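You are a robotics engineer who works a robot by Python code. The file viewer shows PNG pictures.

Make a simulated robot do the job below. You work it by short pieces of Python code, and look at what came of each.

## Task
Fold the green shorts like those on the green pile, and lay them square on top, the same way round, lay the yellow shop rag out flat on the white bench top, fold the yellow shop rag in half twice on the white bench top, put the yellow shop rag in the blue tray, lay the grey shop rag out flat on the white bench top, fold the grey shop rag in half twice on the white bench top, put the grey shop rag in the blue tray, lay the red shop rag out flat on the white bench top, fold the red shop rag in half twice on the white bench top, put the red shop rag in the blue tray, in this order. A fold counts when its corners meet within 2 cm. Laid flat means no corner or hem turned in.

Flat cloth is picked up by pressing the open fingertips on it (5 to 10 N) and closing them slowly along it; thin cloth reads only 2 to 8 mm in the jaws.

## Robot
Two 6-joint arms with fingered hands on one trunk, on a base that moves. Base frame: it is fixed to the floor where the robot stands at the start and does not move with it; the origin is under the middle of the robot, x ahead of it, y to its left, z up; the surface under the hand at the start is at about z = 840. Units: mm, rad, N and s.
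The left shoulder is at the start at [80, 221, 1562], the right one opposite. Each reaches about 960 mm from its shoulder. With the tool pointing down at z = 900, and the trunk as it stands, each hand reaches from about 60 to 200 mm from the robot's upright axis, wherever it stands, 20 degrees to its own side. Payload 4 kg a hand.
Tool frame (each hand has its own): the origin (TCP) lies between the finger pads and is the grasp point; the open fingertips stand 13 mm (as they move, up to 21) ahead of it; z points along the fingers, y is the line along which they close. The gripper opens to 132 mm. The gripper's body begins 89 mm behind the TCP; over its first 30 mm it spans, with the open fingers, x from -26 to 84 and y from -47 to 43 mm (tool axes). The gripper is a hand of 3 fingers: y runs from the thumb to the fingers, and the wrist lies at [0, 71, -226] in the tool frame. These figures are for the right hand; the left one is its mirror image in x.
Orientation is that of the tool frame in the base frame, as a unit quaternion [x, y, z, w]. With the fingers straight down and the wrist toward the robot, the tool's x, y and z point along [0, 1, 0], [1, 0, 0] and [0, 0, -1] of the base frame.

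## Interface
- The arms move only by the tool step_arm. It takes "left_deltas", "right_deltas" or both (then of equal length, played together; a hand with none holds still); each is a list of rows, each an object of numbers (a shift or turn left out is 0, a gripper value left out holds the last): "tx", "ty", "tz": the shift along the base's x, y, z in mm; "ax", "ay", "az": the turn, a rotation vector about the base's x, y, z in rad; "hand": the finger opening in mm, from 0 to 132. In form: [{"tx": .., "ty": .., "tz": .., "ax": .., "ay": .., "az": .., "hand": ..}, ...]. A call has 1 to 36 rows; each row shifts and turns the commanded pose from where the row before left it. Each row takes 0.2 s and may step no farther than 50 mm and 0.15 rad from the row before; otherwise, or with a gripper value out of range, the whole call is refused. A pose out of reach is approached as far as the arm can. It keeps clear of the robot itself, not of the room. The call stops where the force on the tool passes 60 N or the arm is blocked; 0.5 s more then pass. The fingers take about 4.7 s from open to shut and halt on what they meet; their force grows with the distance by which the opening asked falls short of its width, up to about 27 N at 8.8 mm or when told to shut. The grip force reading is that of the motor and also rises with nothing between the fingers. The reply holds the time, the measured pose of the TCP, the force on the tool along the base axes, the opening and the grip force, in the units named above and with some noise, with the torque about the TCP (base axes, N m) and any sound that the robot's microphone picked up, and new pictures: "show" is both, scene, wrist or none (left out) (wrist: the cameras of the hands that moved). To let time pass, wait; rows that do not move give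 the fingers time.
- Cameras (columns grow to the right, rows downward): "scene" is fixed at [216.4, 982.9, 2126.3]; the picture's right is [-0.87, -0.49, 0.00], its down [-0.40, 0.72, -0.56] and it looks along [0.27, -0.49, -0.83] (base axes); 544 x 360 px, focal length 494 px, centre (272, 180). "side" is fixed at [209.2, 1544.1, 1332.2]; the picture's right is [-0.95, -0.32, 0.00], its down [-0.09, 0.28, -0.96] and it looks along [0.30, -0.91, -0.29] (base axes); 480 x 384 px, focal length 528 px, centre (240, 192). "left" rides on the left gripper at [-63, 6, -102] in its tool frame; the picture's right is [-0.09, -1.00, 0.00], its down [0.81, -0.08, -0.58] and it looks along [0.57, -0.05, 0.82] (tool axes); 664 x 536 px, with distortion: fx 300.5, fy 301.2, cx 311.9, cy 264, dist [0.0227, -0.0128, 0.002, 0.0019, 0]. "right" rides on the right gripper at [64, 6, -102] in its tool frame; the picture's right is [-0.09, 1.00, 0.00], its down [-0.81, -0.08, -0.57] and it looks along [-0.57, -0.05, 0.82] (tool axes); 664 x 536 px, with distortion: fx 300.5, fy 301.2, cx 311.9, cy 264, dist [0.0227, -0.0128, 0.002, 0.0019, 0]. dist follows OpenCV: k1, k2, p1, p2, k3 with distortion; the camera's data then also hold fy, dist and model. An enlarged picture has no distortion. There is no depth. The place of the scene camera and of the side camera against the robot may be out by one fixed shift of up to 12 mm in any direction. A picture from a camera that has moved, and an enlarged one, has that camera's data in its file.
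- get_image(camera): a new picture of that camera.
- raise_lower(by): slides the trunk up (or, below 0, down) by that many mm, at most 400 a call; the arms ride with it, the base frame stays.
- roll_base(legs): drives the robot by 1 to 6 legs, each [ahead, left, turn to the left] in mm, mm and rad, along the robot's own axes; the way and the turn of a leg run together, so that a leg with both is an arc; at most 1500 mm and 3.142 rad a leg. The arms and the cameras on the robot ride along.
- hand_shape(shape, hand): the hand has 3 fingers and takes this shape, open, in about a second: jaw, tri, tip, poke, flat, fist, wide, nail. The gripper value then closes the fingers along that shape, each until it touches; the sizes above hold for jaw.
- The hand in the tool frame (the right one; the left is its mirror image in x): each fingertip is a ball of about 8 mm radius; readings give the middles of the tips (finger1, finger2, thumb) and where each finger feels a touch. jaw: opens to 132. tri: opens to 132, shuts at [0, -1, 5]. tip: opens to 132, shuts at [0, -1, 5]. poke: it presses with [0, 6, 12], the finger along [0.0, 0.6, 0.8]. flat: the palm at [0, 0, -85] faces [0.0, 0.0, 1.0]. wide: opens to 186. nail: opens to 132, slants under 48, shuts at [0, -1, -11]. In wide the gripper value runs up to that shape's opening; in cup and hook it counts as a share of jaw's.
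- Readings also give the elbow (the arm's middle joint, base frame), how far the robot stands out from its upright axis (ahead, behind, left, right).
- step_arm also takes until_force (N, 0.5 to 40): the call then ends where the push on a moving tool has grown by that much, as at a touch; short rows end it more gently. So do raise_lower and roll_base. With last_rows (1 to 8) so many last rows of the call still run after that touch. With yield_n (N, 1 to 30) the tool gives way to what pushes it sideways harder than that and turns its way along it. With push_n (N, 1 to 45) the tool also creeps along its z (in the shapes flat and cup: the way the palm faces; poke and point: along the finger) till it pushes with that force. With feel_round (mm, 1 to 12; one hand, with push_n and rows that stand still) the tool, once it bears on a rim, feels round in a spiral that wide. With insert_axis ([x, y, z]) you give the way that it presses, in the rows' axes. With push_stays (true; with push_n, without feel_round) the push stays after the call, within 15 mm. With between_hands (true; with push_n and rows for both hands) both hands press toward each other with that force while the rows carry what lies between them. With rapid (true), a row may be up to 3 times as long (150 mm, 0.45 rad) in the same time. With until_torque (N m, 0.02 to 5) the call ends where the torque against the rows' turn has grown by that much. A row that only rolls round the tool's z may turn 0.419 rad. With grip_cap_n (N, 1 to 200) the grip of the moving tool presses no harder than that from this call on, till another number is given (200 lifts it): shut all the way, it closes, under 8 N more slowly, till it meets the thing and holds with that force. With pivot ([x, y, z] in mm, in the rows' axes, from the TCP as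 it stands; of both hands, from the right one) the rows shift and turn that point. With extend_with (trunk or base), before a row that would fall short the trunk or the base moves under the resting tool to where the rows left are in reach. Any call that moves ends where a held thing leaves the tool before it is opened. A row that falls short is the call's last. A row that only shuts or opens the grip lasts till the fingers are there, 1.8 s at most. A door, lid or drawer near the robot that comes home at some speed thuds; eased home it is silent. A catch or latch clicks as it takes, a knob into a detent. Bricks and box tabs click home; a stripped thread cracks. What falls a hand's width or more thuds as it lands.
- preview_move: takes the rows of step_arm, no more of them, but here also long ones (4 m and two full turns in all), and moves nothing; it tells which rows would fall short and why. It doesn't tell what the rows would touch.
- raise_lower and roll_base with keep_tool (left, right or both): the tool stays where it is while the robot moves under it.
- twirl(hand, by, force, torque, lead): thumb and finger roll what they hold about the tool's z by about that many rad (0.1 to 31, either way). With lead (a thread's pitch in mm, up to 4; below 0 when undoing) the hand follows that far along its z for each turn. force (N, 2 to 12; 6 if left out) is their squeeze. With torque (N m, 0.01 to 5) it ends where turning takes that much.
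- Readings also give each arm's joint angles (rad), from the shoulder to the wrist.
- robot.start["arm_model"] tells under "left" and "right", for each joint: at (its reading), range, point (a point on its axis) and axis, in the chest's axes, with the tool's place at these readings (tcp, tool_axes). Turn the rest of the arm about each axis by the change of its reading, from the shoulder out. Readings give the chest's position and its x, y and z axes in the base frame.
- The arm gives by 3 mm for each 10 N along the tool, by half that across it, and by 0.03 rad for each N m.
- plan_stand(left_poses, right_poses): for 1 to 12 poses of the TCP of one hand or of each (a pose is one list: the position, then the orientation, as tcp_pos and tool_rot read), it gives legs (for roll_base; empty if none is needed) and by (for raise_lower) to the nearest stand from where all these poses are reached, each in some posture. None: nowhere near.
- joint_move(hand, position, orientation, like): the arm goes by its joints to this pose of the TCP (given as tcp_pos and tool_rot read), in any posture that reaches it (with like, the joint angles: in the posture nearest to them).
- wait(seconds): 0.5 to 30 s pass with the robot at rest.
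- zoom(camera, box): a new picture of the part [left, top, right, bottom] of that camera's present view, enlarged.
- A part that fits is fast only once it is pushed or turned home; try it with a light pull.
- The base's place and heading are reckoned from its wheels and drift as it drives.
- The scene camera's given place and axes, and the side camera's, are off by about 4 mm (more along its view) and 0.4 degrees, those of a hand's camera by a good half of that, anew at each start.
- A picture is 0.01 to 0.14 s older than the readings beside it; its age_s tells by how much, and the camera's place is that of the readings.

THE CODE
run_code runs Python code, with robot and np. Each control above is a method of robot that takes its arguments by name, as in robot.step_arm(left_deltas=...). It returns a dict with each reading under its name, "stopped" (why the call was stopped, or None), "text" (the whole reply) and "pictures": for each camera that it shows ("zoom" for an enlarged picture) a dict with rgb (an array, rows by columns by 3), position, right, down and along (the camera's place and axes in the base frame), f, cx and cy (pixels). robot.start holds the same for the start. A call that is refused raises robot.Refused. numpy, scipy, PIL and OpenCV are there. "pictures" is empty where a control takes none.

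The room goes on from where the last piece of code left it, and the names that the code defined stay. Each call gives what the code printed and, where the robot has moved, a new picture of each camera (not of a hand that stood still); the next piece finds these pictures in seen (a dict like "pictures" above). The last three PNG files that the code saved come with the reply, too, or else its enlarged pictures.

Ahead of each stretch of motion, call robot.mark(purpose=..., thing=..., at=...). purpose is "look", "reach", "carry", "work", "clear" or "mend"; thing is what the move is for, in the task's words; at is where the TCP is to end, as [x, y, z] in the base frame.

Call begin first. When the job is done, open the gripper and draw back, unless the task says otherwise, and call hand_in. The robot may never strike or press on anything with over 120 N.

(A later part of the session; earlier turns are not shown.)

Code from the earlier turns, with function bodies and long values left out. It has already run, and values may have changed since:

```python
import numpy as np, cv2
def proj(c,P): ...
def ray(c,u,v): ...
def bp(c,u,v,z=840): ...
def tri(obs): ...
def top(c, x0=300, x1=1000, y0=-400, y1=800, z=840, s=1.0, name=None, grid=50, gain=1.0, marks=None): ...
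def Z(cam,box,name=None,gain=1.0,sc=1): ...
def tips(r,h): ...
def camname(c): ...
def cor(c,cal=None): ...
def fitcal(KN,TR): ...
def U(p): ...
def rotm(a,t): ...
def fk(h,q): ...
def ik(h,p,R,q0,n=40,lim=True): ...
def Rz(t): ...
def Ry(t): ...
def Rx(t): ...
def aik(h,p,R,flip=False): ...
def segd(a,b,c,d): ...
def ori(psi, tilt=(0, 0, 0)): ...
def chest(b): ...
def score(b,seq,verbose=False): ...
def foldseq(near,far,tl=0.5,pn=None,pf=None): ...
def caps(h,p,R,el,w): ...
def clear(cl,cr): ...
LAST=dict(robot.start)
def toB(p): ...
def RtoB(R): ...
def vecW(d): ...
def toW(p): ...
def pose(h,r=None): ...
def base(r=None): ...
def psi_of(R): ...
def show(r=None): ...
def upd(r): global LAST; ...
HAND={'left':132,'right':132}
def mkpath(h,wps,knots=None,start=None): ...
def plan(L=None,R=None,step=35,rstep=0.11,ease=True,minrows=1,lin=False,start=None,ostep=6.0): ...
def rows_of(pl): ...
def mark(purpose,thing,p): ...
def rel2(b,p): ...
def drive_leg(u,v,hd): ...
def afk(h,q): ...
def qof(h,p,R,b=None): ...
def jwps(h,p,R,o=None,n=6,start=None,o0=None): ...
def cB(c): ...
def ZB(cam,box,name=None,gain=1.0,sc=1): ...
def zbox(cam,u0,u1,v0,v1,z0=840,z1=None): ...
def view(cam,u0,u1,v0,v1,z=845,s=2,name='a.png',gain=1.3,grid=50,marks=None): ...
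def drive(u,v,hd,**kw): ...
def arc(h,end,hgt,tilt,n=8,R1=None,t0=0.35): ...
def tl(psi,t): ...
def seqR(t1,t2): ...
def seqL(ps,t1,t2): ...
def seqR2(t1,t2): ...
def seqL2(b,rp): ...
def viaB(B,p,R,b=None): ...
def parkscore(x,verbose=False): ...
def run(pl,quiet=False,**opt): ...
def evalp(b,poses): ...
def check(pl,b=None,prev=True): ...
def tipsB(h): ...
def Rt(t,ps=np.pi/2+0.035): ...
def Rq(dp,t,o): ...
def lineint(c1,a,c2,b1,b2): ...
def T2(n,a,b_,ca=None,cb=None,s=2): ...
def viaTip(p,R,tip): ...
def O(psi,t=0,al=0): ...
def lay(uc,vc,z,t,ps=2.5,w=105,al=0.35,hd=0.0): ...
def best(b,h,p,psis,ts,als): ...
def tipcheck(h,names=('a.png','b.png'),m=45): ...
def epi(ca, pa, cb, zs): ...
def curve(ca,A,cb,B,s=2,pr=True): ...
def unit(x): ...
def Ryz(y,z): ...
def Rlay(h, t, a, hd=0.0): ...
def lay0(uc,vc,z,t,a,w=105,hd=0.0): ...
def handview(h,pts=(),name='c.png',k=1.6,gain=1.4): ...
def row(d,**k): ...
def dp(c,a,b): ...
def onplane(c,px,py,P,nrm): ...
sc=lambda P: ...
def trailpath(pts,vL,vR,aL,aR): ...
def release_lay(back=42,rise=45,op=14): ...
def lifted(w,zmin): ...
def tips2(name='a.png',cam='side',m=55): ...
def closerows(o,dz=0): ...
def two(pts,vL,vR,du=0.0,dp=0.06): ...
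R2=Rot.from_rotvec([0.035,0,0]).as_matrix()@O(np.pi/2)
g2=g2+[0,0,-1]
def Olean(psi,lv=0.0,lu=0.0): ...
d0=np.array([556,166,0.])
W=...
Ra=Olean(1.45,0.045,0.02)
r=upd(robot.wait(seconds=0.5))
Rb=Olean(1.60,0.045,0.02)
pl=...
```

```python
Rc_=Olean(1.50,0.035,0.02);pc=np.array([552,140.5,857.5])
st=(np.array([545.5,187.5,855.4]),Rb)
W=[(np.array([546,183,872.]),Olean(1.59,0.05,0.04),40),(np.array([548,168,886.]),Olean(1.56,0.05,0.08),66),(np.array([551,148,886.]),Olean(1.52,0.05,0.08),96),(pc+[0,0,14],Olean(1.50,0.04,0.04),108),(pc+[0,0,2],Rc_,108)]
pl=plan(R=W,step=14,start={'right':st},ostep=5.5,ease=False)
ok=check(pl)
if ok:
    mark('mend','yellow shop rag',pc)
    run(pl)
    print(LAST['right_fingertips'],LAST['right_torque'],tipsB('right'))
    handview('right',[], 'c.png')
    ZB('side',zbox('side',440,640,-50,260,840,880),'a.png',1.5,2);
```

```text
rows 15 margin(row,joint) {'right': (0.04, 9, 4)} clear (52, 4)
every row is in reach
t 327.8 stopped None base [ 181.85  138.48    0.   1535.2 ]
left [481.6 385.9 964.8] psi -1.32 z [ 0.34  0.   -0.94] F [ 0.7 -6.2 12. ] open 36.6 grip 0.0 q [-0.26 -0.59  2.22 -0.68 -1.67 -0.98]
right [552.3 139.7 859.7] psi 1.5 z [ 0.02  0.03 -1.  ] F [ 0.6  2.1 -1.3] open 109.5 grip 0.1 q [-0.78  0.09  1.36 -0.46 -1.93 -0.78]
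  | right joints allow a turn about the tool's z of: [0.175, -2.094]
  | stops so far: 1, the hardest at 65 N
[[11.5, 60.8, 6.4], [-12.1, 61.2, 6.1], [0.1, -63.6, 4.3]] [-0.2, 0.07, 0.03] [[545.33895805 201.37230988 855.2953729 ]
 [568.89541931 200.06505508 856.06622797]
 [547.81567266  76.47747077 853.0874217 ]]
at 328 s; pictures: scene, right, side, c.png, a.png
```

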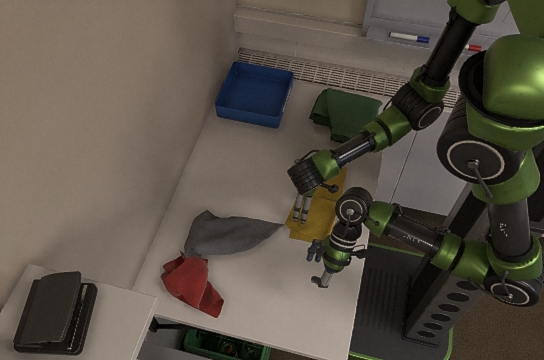

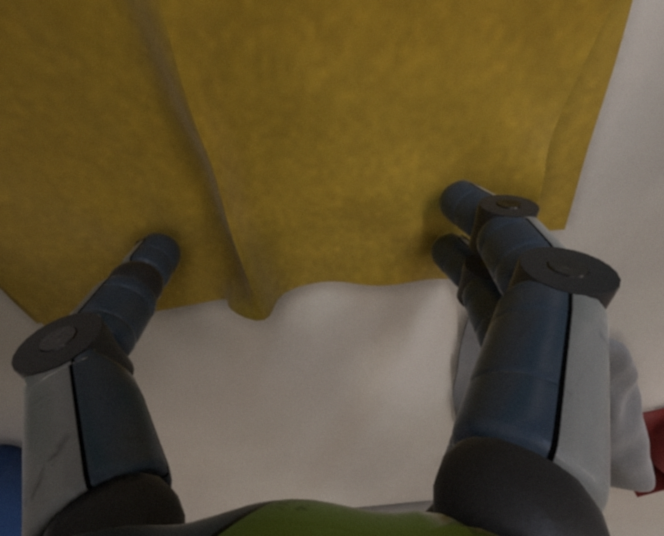

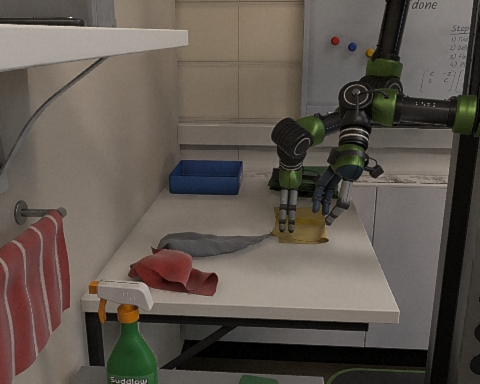

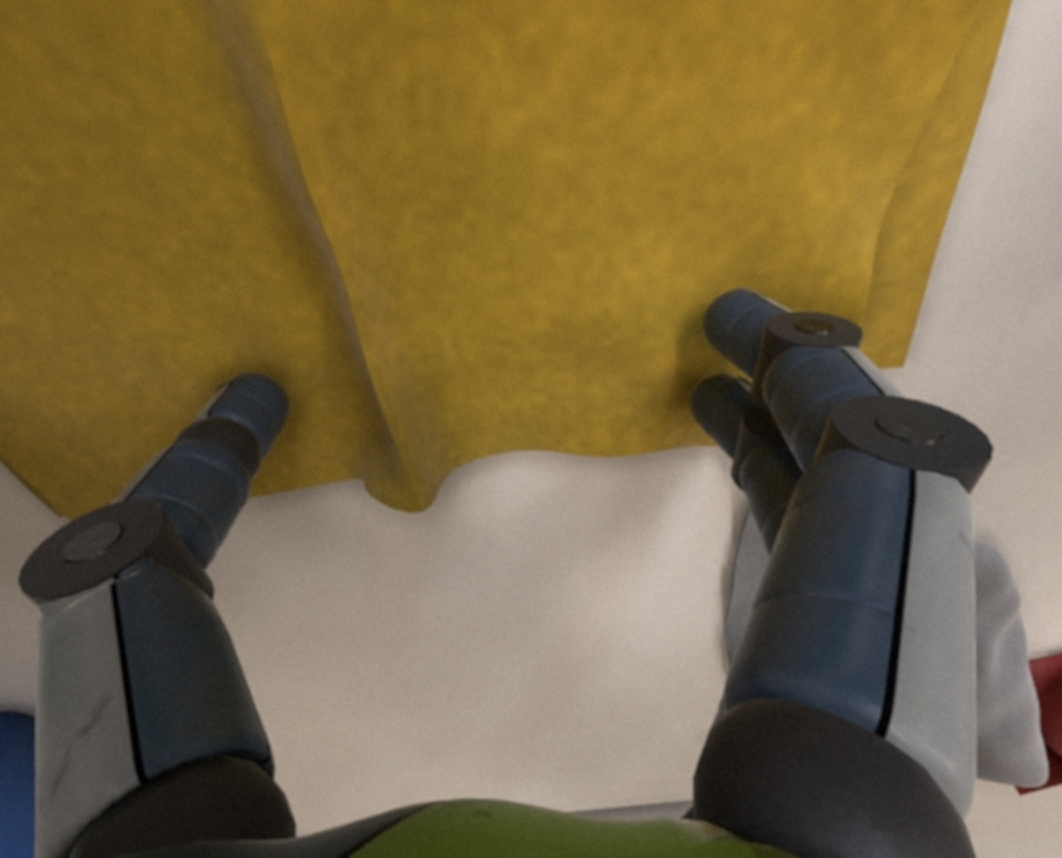

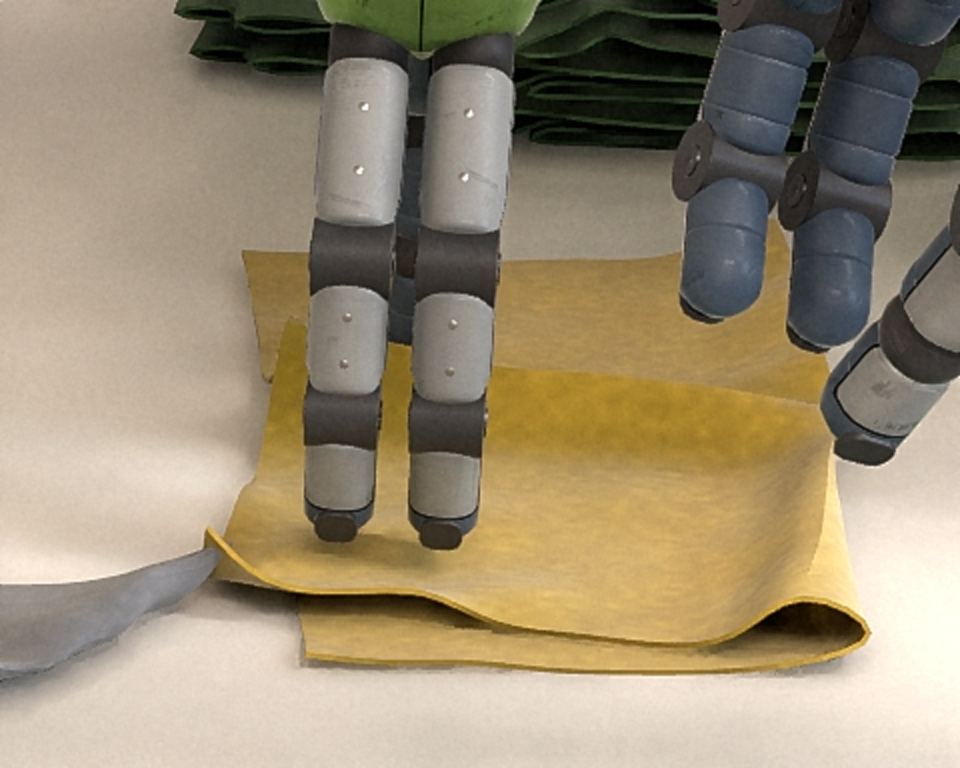

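```python
th=np.array([548,77.0])
def sp(psi,o,z,lv):
    d=(o+17)/2
    return (np.array([th[0]+d*np.cos(psi),th[1]+d*np.sin(psi),z]),Olean(psi,lv,0.005),o)
s0=sp(1.50,108,854.6,0.02)
pl=plan(R=[s0],step=3,start={'right':(pc+[0,0,2],Rc_)},ease=False)
mark('mend','yellow shop rag',sp(1.64,132,854,0.016)[0])
run(pl);print(LAST['right_fingertips'],LAST['right_torque'],tipsB('right'))
if 2<LAST['right_wrist_force'][2]+1.2<10:
    W=[sp(1.50+0.14*k,108+24*k,854.6-0.6*k,0.02-0.004*k) for k in(0.5,1)]
    pl=plan(R=W,step=5,ostep=4,start={'right':s0[:2]},ease=False,lin=True)
    run(pl);print(LAST['right_fingertips'],LAST['right_torque'],tipsB('right'))
handview('right',[], 'c.png')
view('scene',430,660,-70,290,843,3,'b.png')
ZB('side',zbox('side',440,640,-50,270,840,880),'a.png',1.5,2);
```

```text
t 328.4 stopped None base [ 181.63  138.44    0.   1535.2 ]
left [481.5 385.9 964.9] psi -1.32 z [ 0.34  0.   -0.94] F [ 0.1 -5.9 11.7] open 36.6 grip 0.0 q [-0.26 -0.59  2.22 -0.68 -1.67 -0.98]
right [551.9 138.6 855.1] psi 1.5 z [ 0.01  0.01 -1.  ] F [0.6 2.8 1. ] open 109.5 grip 0.0 q [-0.78  0.11  1.32 -0.47 -1.94 -0.78]
  | right joints allow a turn about the tool's z of: [0.175, -2.094]
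  | stops so far: 1, the hardest at 65 N
[[11.5, 60.8, 6.4], [-12.1, 61.2, 6.1], [0.1, -63.6, 4.3]] [-0.32, 0.04, 0.04] [[544.75162959 200.10965862 849.43170604]
 [568.31917202 198.86305407 849.90806784]
 [547.46522339  75.20129266 849.94796347]]
t 330.3 stopped None base [ 181.39  138.29    0.   1535.2 ]
left [481.3 385.8 964.9] psi -1.32 z [ 0.34  0.   -0.94] F [ 0.8 -5.3 11.5] open 36.6 grip 0.0 q [-0.26 -0.59  2.22 -0.68 -1.67 -0.98]
right [542.7 150.4 854. ] psi 1.64 z [ 0.01  0.01 -1.  ] F [1.4 1.3 1. ] open 130.6 grip 0.0 q [-0.83  0.1   1.33 -0.51 -1.9  -0.85]
  | right joints allow a turn about the tool's z of: [0.349, -2.094]
  | stops so far: 1, the hardest at 65 N
[[11.9, 74.3, 4.6], [-11.9, 73.7, 5.2], [0.4, -76.0, 3.3]] [-0.26, 0.14, 0.01] [[525.96975892 223.74904699 849.83131617]
 [549.76130406 224.71595713 849.39834481]
 [547.30236527  74.52158298 850.16879533]]
at 330 s; pictures: scene, right, side, c.png, b.png, a.png
```

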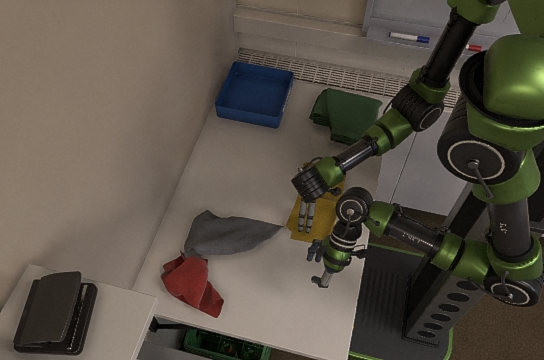

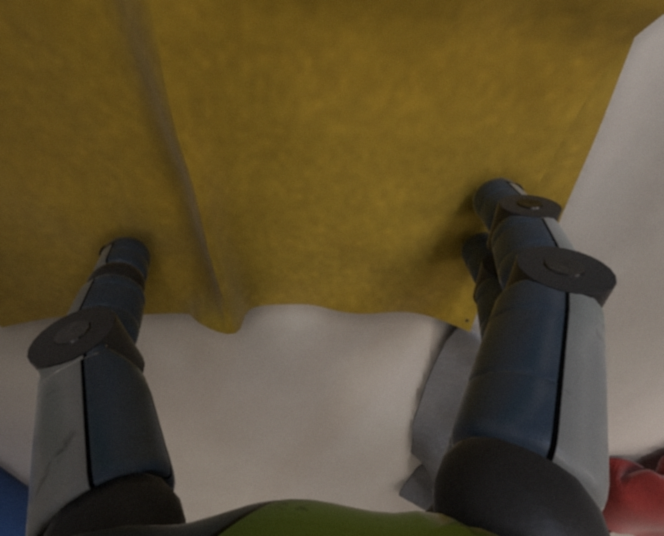

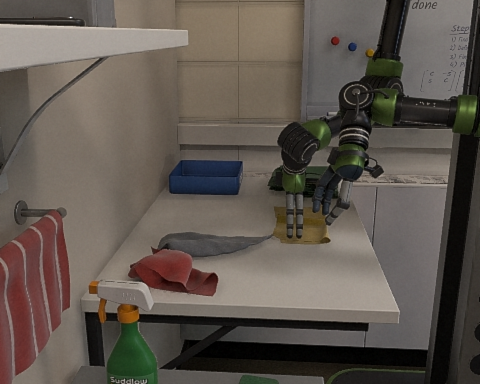

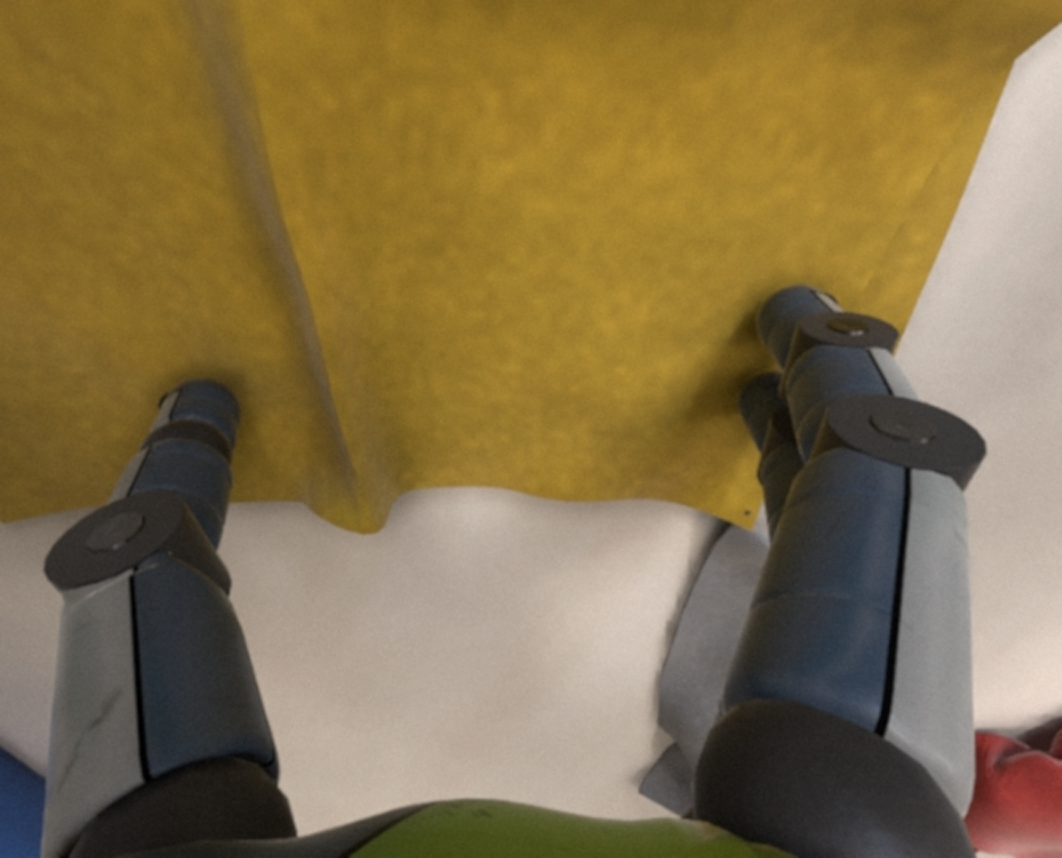

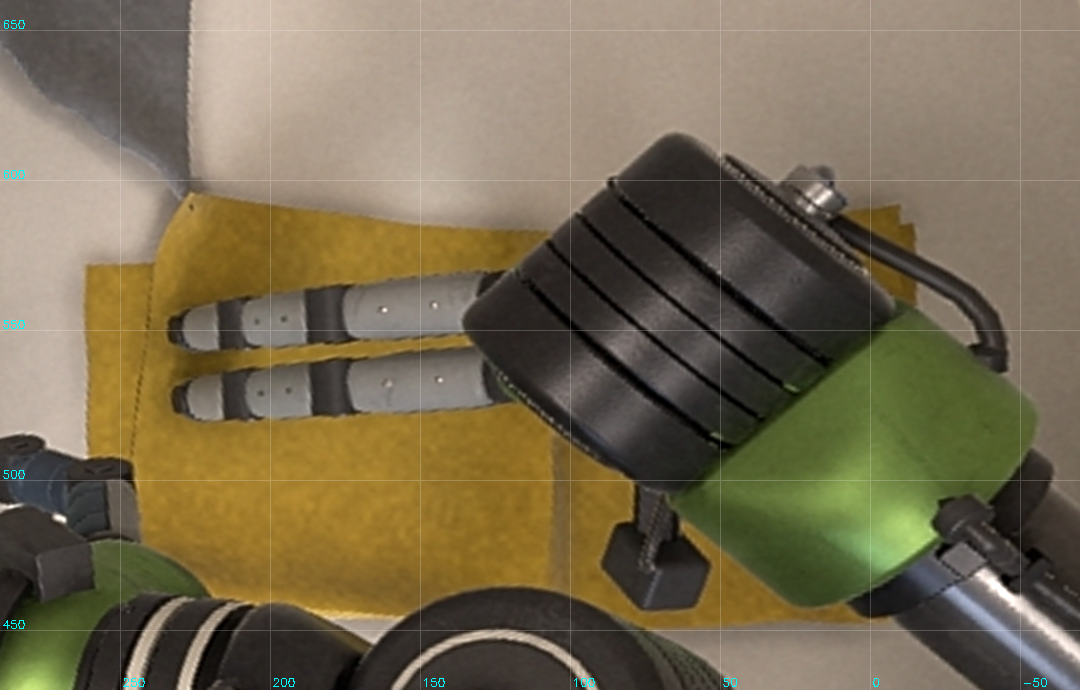

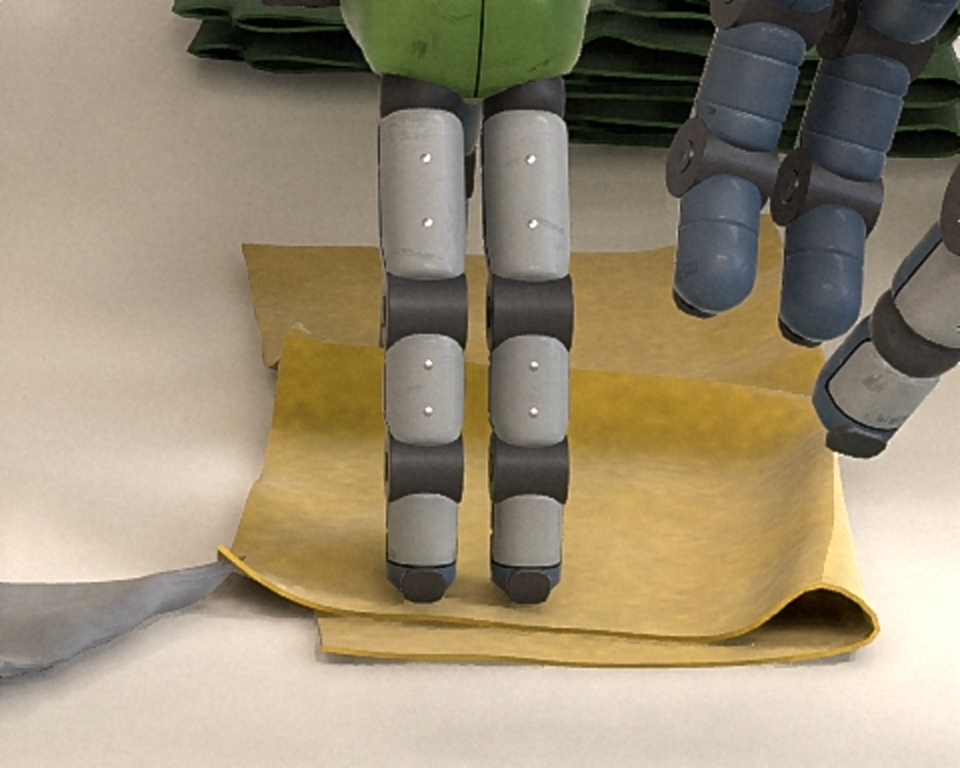

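```python
za=ZB('side',zbox('side',550,690,200,300,840,880),'a.png',1.5,2)
zb=ZB('scene',zbox('scene',550,690,200,300,840,870),'b.png',1.5,2)
```

```text
at 330 s; pictures: a.png, b.png
```

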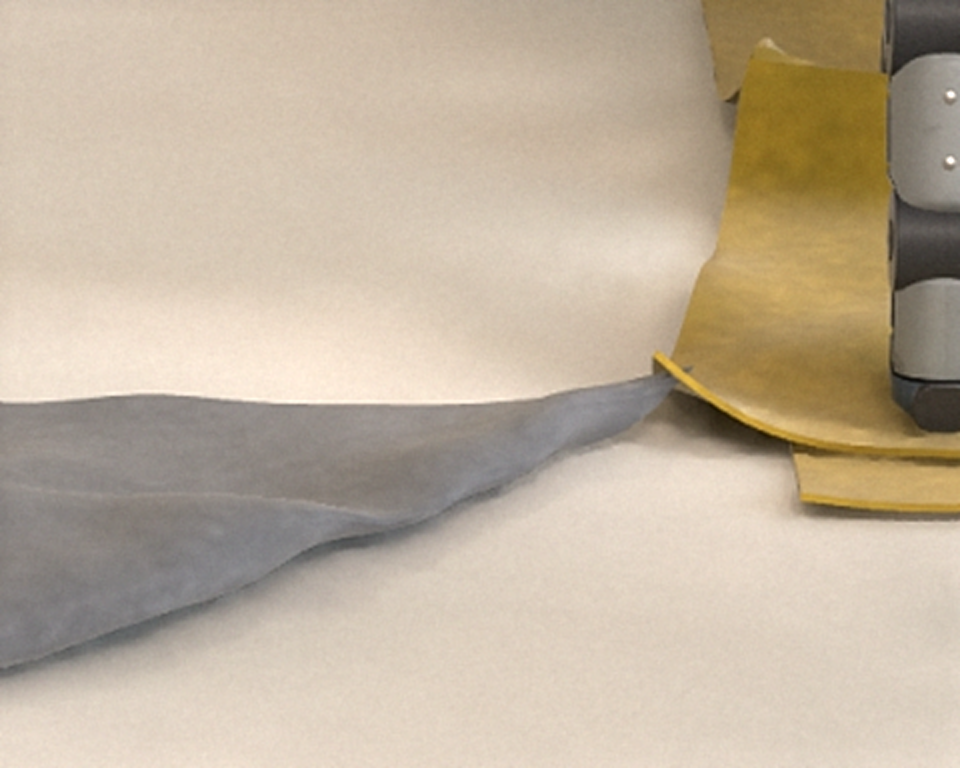

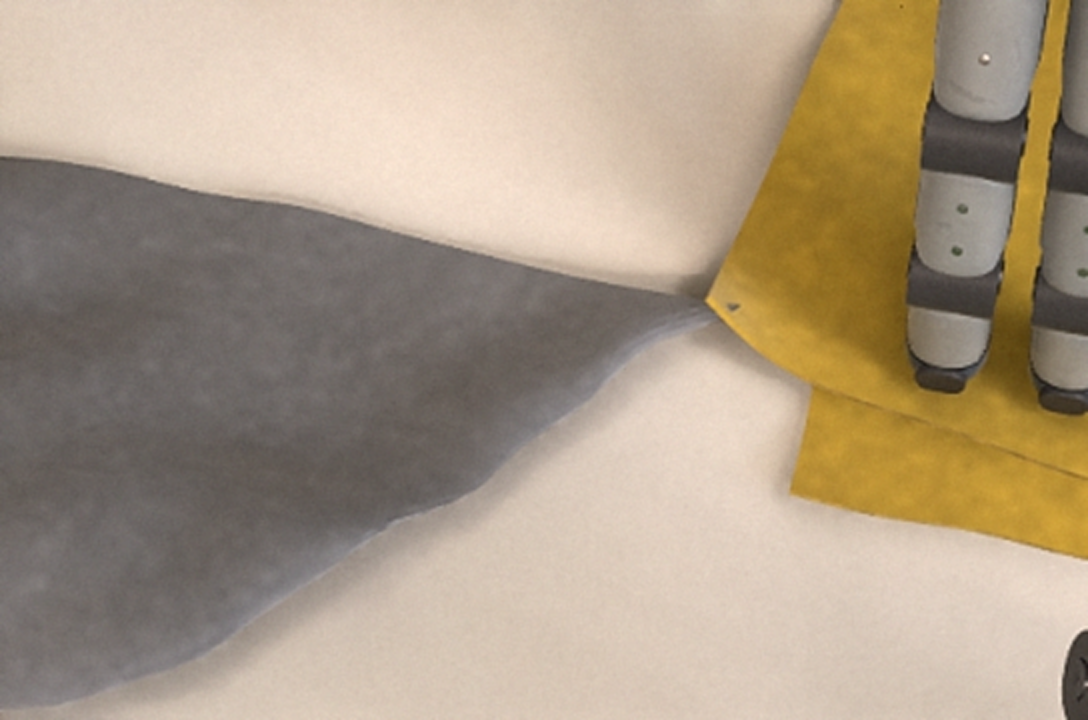

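```python
A_=T2('A',(657,353),(707,299))
P_=T2('P',(690,367),(738,303))
W_=bp(zb,791/2,492/2,842);print('W',W_, bp(za,802/2,496/2,842))
T2('kink',(385,525),(390,525))
print(curve(za,np.array([(655,375),(545,397),(450,405),(300,404),(150,395)])/2,zb,np.array([(700,299),(600,281),(450,248),(300,206),(180,188),(0,156)])/2))
```

```text
A [594.5 233.5 857.3] [0.0, 0.0]
P [589.1 231.3 854.2] [0.1, 0.1]
W [571.6 260.8 842. ] [571.6 253.  842. ]
kink [637.3 290.3 851.2] [3.0, 3.0]
[327.5, 187.5] []
[272.5, 198.5] []
[225.0, 202.5] [[662.2, 231.1, 879.4]]
[150.0, 202.0] [[673.9, 231.6, 879.3]]
[75.0, 197.5] [[685.7, 231.9, 879.8]]
[[], [], [array([662.2, 231.1, 879.4])], [array([673.9, 231.6, 879.3])], [array([685.7, 231.9, 879.8])]]
at 330 s; pictures: none, as the robot has not moved
```

```python
st=sp(1.64,132,854.0,0.016)[:2]
gN=np.array([616.,245.,853.6]);RN=Olean(2.0,0.03,-0.012)
W=[(st[0]+[1,1,12],Olean(1.65,0.03,0.02),122),(st[0]+[10,14,32],Olean(1.70,0.05,0.05),100),(np.array([590,210,890.]),Olean(1.88,0.05,0.03),66),(gN+[-2,-3,24],Olean(1.99,0.03,0),44),(gN+[0,0,10],RN,40)]
pl=plan(R=W,step=16,start={'right':st},ostep=5.6,ease=False)
ok=check(pl)
pl2=plan(R=[(gN+[-21,31,4],RN,0)],start={'right':(gN,RN)});check(pl2,prev=False)
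```

```text
rows 17 margin(row,joint) {'right': (0.1, 5, 4)} clear (52, 16)
every row is in reach
rows 24 margin(row,joint) {'right': (0.33, 24, 4)} clear (27, 24)
at 330 s; pictures: scene, side
```

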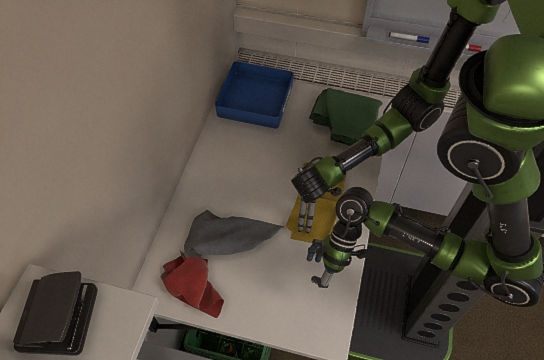

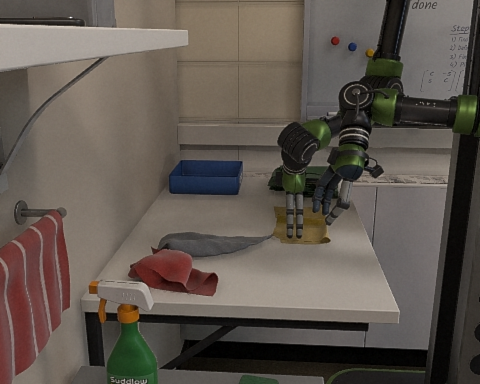

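```python
for nm,(p,R) in {'lay':(np.array([520,470,1020.]),Rlay('left',0.8,0.0)),'psi0':(np.array([520,470,1000.]),O(0,0.5,0)),'psi.8':(np.array([520,470,1000.]),O(0.8,0.5,0)),'psi1.5':(np.array([520,470,1000.]),O(1.5,0.5,0)),'psi-.7':(np.array([520,450,1000.]),O(-0.7,0.5,0))}.items():
    print(nm,np.round(qof('left',p,R),2))
print(np.round(Rlay('left',0.8,0),2))
```

```text
lay [ 0.64 -0.52  2.31  0.06 -1.7  -0.63]
psi0 [ 0.47 -0.35  2.21 -0.1  -2.03 -0.51]
psi.8 [ 0.68 -0.33  2.16  0.41 -2.13  0.16]
psi1.5 [ 0.85 -0.37  2.13  0.81 -1.97  0.72]
psi-.7 [ 0.22 -0.46  2.26 -0.44 -1.75 -0.9 ]
[[ 0.    0.7   0.72]
 [ 1.    0.    0.  ]
 [ 0.    0.72 -0.7 ]]
at 330 s; pictures: none, as the robot has not moved
```

```python
WL=jwps('left',np.array([520,490,1050.]),Rlay('left',0.8,0.0),36,5)
print([np.round(w[0]) for w in WL])
pl=plan(L=WL,R=W,step=16,start={'right':st},ostep=5.6,ease=False) if False else None
plR=plan(R=W,step=16,start={'right':st},ostep=5.6,ease=False);N=len(plR['right'][0])-1
plL=plan(L=WL,minrows=N,rstep=0.13);print(N,len(plL['left'][0])-1)
def merge(a,b):
    out=dict(a);out.update(b);n=max(len(v[0]) for v in out.values())
    for h,(p,R,o) in out.items():
        k=n-len(p)
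        if k: idx=list(range(len(p)))+[len(p)-1]*k;out[h]=(p[idx],R[idx],o[idx])
    return out
pl=merge(plL,plR)
ok=check(pl)
```

```text
[array([488., 397., 973.]), array([498., 412., 985.]), array([ 508.,  432., 1003.]), array([ 516.,  458., 1024.]), array([ 520.,  490., 1050.])]
17 17
rows 17 margin(row,joint) {'left': (-0.16, 13, 4), 'right': (0.1, 5, 4)} clear (76, 1)
left hand would fall short: row 10, 11, 12, 13, 14, 15, 16, 17 (row 10: the arm would meet the robot's body; short by 10.0 mm and 0.087 rad; no clear posture reaches the last pose from here; it does with the base 100.0 mm ahead and 0.0 to the left; it does with the tool turned by [-0.07, -0.209, -0.14] rad about the base axes; with extend_with the robot looks for a place from which the rows are in reach)
at 330 s; pictures: scene, side
```

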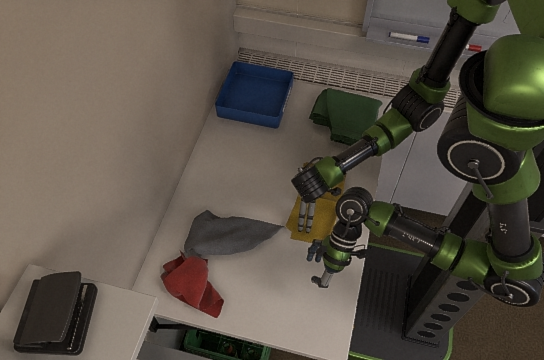

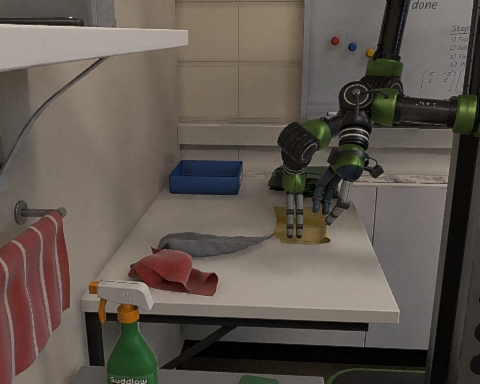

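```python
for p,t,a in [((600,480,1040),0.8,0.0),((640,490,1050),0.85,0.0),((620,500,1030),0.75,0.0),((640,470,1040),0.8,0.2),((600,450,1040),0.8,0.0)]:
    WL=jwps('left',np.array(p,float),Rlay('left',t,a),36,5)
    plL=plan(L=WL,minrows=17,rstep=0.13);pl=merge(plL,plR)
    print(p,t,a,np.round(qof('left',p,Rlay('left',t,a)),2));check(pl,prev=False)
    print('  end clear',evalp(base(),{'left':WL[-1][:2],'right':(gN+[-21,31,4],RN)})[1])
```

```text
(600, 480, 1040) 0.8 0.0 [ 0.48 -0.3   2.22  0.05 -1.83 -0.47]
rows 17 margin(row,joint) {'left': (0.16, 10, 4), 'right': (0.1, 5, 4)} clear (51, 15)
  end clear 22.17604277954885
(640, 490, 1050) 0.85 0.0 [ 0.47 -0.21  2.15  0.07 -1.81 -0.45]
rows 17 margin(row,joint) {'left': (0.2, 17, 4), 'right': (0.1, 5, 4)} clear (44, 14)
  end clear 25.402923334256712
(620, 500, 1030) 0.75 0.0 [ 0.5  -0.2   2.12  0.03 -1.87 -0.49]
rows 17 margin(row,joint) {'left': (0.13, 17, 4), 'right': (0.1, 5, 4)} clear (56, 14)
  end clear 32.24306089020331
(640, 470, 1040) 0.8 0.2 [ 0.52 -0.15  2.08  0.19 -1.92 -0.59]
rows 17 margin(row,joint) {'left': (0.09, 17, 4), 'right': (0.1, 5, 4)} clear (44, 14)
  end clear 27.87460153409205
(600, 450, 1040) 0.8 0.0 [ 0.38 -0.33  2.24  0.04 -1.82 -0.37]
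rows 17 margin(row,joint) {'left': (0.17, 12, 4), 'right': (0.1, 5, 4)} clear (27, 16)
  end clear -2.2532626530971243
at 330 s; pictures: none, as the robot has not moved
```

```python
PL=(np.array([620,545,1040.]),Rlay('left',0.8,0.0))
WL=jwps('left',*PL,36,5)
plL=plan(L=WL,minrows=17,rstep=0.13);pl=merge(plL,plR)
print('end clear',evalp(base(),{'left':PL,'right':(gN+[-21,31,4],RN)})[1])
if check(pl):
    mark('mend','yellow shop rag',gN)
    run(pl)
    print(tipsB('right'))
    handview('right',[A_], 'c.png')
    za=ZB('side',zbox('side',550,690,200,300,840,880),'a.png',1.5,2)
```

```text
end clear 77.65213592770152
rows 17 margin(row,joint) {'left': (0.15, 17, 4), 'right': (0.1, 5, 4)} clear (65, 4)
every row is in reach
DID NOT ARRIVE
t 331.4 stopped stopped in row 3 (right hand): the held thing left the tool; the commanded pose is now the measured one base [ 181.9   138.27    0.   1535.2 ]
left [498.2 388.5 965.7] psi -1.17 z [ 0.37 -0.03 -0.93] F [ 0.5 -5.7 11.1] open 36.6 grip 0.0 q [-0.15 -0.54  2.21 -0.6  -1.7  -0.95]
right [544.6 152.6 871.9] psi 1.66 z [ 0.03  0.03 -1.  ] F [ 1.   2.3 -1.7] open 118.5 grip 0.0 q [-0.83  0.07  1.42 -0.53 -1.92 -0.89]
  | left joints allow a turn about the tool's z of: [1.396, -0.698]
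  | right joints allow a turn about the tool's z of: [0.175, -2.094]
  | stops so far: 1, the hardest at 65 N
  | stopped in row 3 (right hand): the held thing left the tool; the commanded pose is now the measured one
[[526.17954517 217.49400113 868.02262061]
 [551.35522933 219.79952788 869.05192788]
 [551.12511765  83.97884882 866.14844954]]
at 331 s; pictures: scene, right, left, side, c.png, a.png
```

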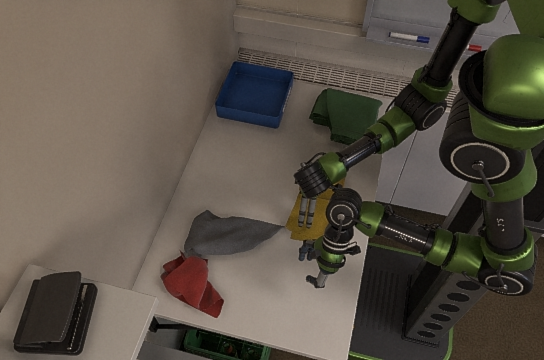

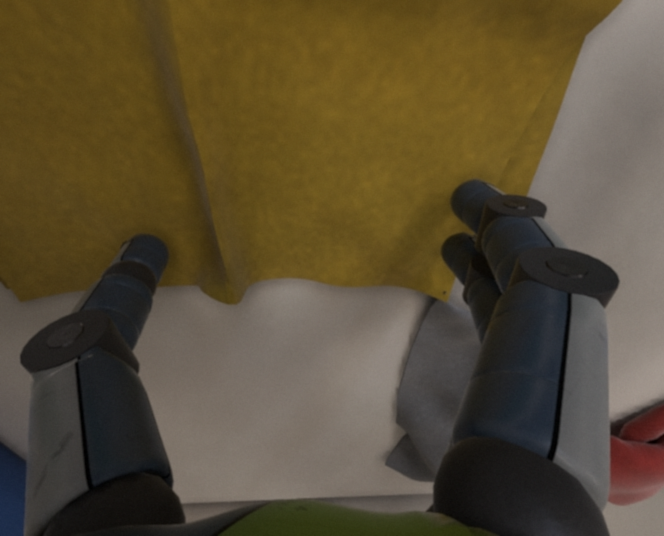

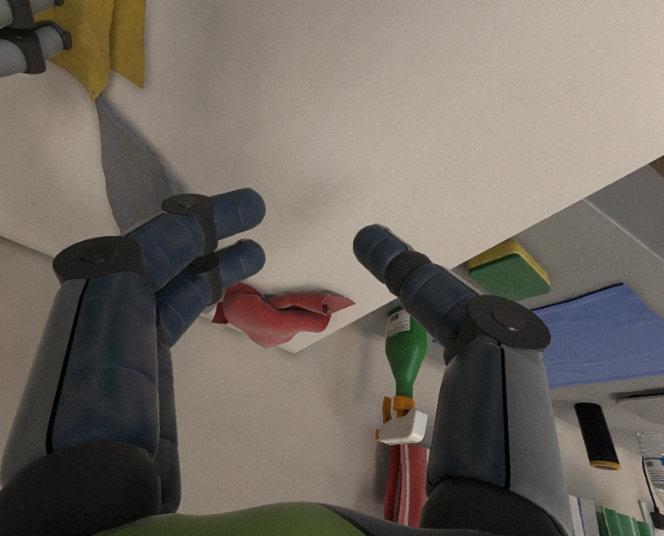

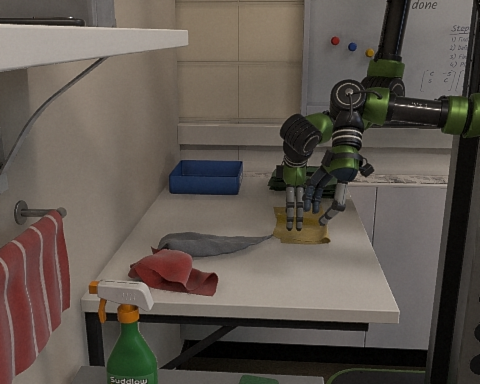

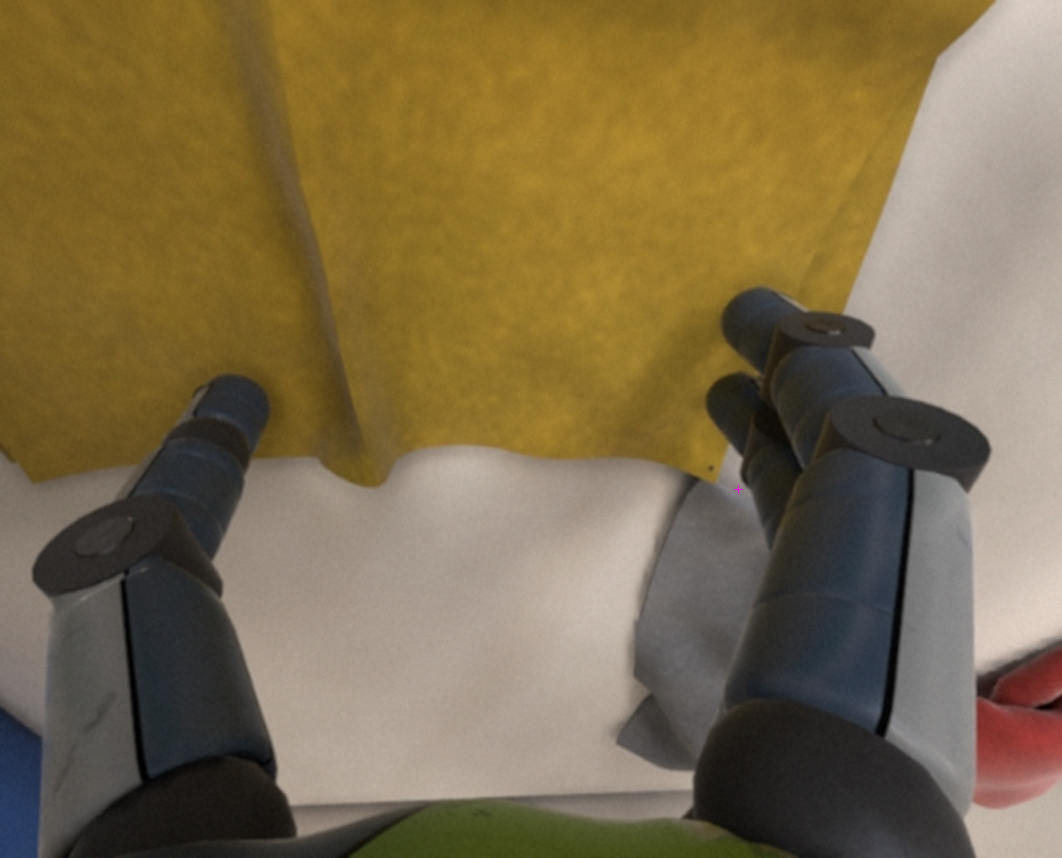

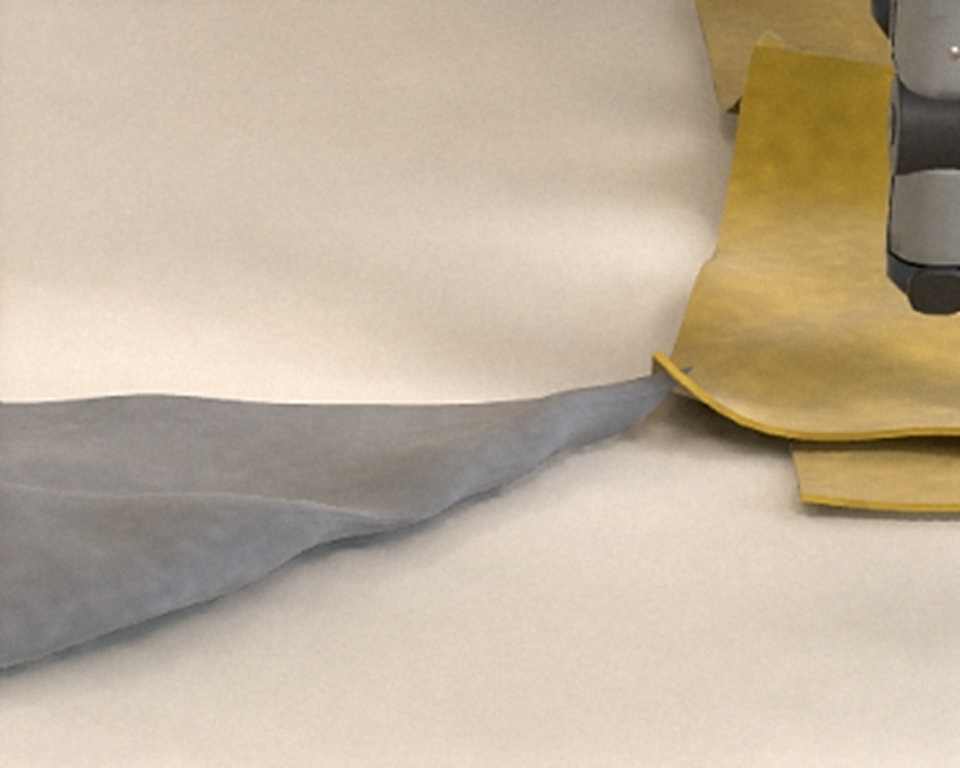

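```python
ch=handview('right',[], 'c.png')
A_,e=tri([(za,657/2,353/2),(ch,717/1.6,484/1.6)]);print(A_,e)
print(tri([(zb,707/2,299/2),(ch,717/1.6,484/1.6)]))
HAND['right']=118
gN=np.array([616.,243.,853.6])
W=[(np.array([553,165,886.]),Olean(1.70,0.05,0.05),100),(np.array([590,210,890.]),Olean(1.88,0.05,0.03),66),(gN+[-2,-3,24],Olean(1.99,0.03,0),44),(gN+[0,0,10],RN,40)]
plR=plan(R=W,step=16,ostep=5.6,ease=False)
plL=plan(L=jwps('left',*PL,36,5),minrows=14,rstep=0.135)
pl=merge(plL,plR)
if check(pl):
    run(pl)
    print(tipsB('right'))
    handview('right',[A_], 'c.png')
    za=ZB('side',zbox('side',550,690,200,300,840,880),'a.png',1.5,2)
```

```text
[594.4 227.1 854.7] [0.0, 0.0]
(array([596.1, 229.6, 851.6]), [1.3, 1.3])
rows 15 margin(row,joint) {'left': (0.15, 14, 4), 'right': (0.09, 0, 4)} clear (63, 2)
every row is in reach
t 335.6 stopped None base [ 182.88  139.25    0.   1535.2 ]
left [ 619.7  545.1 1040.5] psi -0.0 z [ 0.72 -0.   -0.7 ] F [ 1.9 -3.6  6. ] open 36.6 grip 0.0 q [ 0.65 -0.17  2.11  0.06 -1.87 -0.63]
right [615.6 242.8 863.7] psi 2.0 z [-0.01  0.03 -1.  ] F [ 1.5  2.1 -1.3] open 40.7 grip 0.0 q [-0.86  0.39  0.97 -0.6  -1.66 -1.09]
  | left joints allow a turn about the tool's z of: [1.571, -3.142]
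  | right joints allow a turn about the tool's z of: [4.189, -1.745]
  | stops so far: 1, the hardest at 65 N
[[593.58110176 263.04374387 859.32551432]
 [615.12060829 274.37535746 859.69183629]
 [627.50080385 216.26985147 859.16180569]]
at 336 s; pictures: scene, right, left, side, c.png, a.png
```

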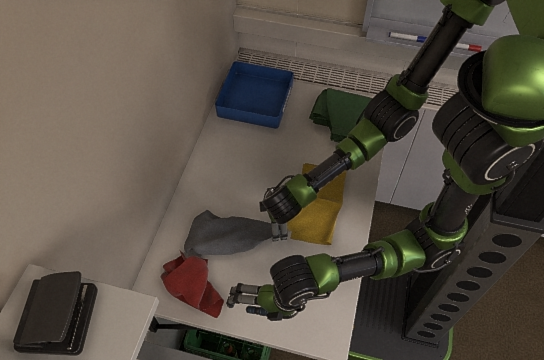

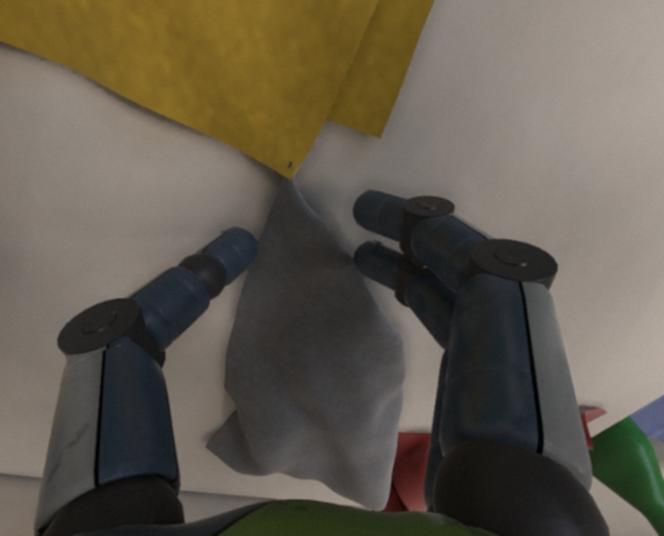

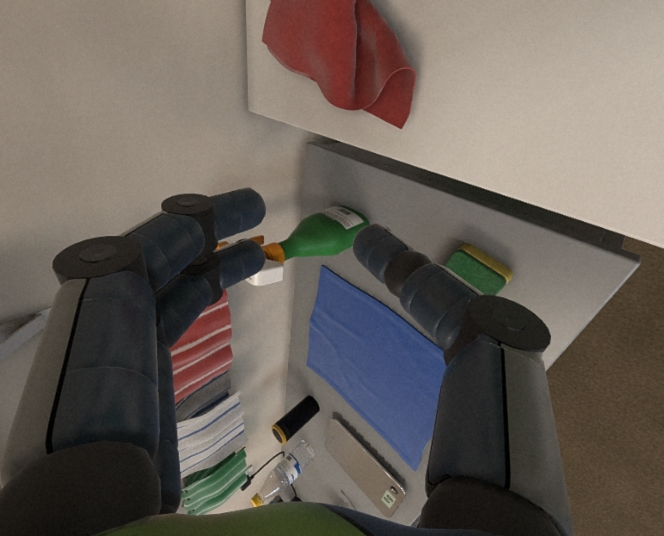

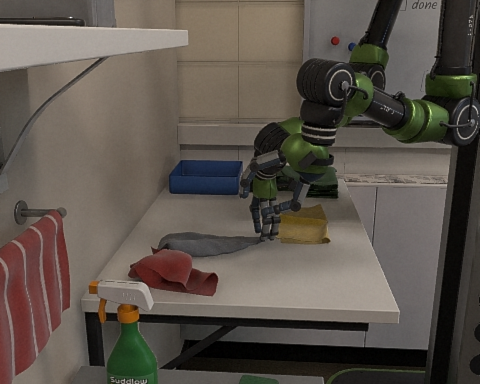

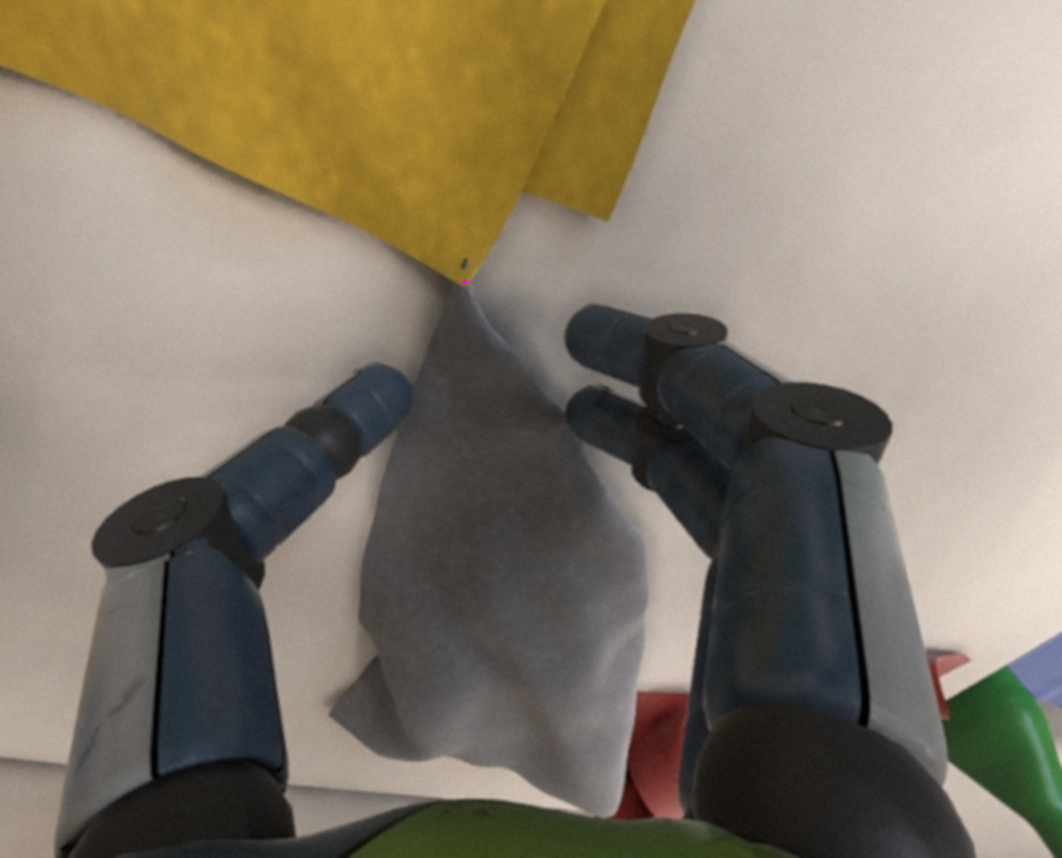

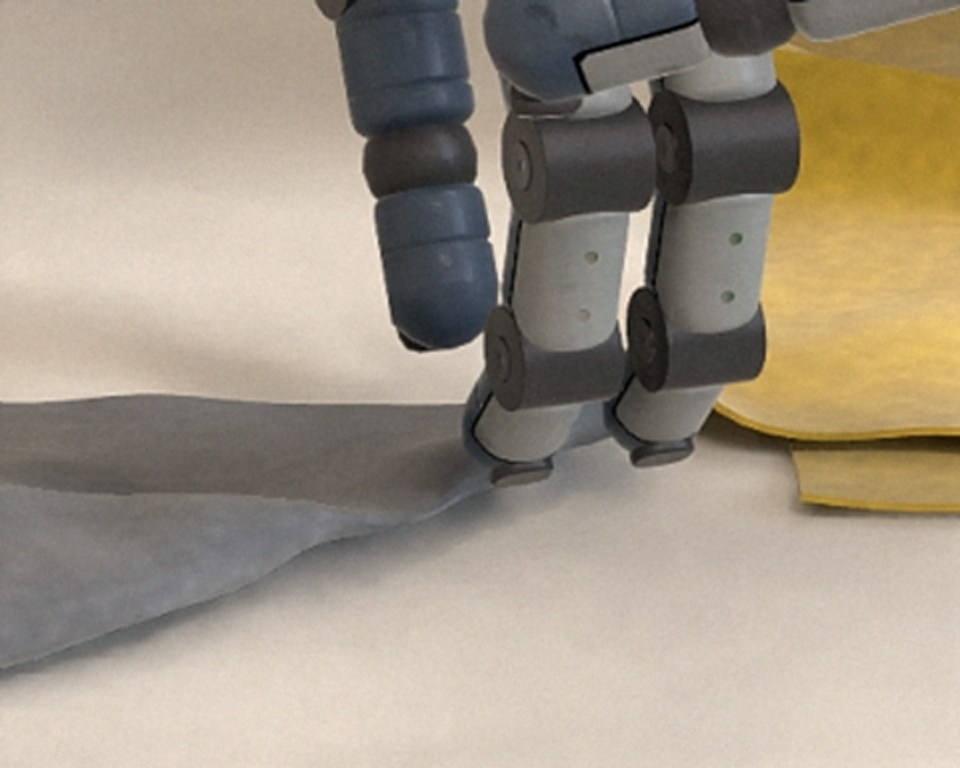

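```python
ch=handview('right',[], 'c.png')
W_=bp(ch,610/1.6,220/1.6,842);print('W',W_)
mark('mend','yellow shop rag',gN+[-21,33,4])
gq=gN+[-1,1,-0.2]
run(plan(R=[(gq,RN,40)],step=5,ease=False,start={'right':(gN+[0,0,10],RN)}),quiet=True)
r=upd(robot.step_arm(right_deltas=[{'hand':0}],grip_cap_n=8));HAND['right']=0
show()
handview('right',[], 'a.png')
d=W_-A_+[2,3,0];d[2]=0;print(d)
pl=plan(R=[(gq+d*0.3+[0,0,7],RN,0),(gq+d*0.8+[0,0,7],RN,0),(gq+d+[0,0,3],RN,0)],step=7,start={'right':(gq,RN)})
run(pl)
handview('right',[], 'c.png')
view('scene',430,680,-70,330,843,2.6,'b.png');
```

```text
W [572.8 257.  842. ]
t 339.3 stopped None base [ 182.37  138.87    0.   1535.2 ]
left [ 619.4  544.9 1040.6] psi -0.0 z [ 0.72 -0.   -0.7 ] F [ 2.3 -4.2  5.5] open 36.6 grip 0.0 q [ 0.65 -0.17  2.11  0.06 -1.87 -0.63]
right [615.4 244.  855.4] psi 2.0 z [-0.01  0.03 -1.  ] F [1.6 1.4 3.3] open 0.0 grip 7.8 q [-0.87  0.4   0.92 -0.6  -1.63 -1.07]
  | right_touch: [-, -, [3.6, -11.0, 16.2]]
  | right joints allow a turn about the tool's z of: [4.189, -1.745]
  | stops so far: 1, the hardest at 65 N
[-19.6  32.9   0. ]
t 341.3 stopped None base [ 182.68  139.3     0.   1535.2 ]
left [ 619.5  545.  1040.6] psi -0.0 z [ 0.72 -0.   -0.7 ] F [ 1.7 -3.9  6.5] open 36.6 grip 0.1 q [ 0.65 -0.17  2.12  0.06 -1.87 -0.62]
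right [595.7 276.8 857. ] psi 2.0 z [-0.01  0.03 -1.  ] F [ 1.8  1.9 -0.5] open 0.0 grip 7.8 q [-0.94  0.45  0.84 -0.57 -1.65 -1.  ]
  | right joints allow a turn about the tool's z of: [4.189, -1.745]
  | stops so far: 1, the hardest at 65 N
at 341 s; pictures: scene, right, side, a.png, c.png, b.png
```

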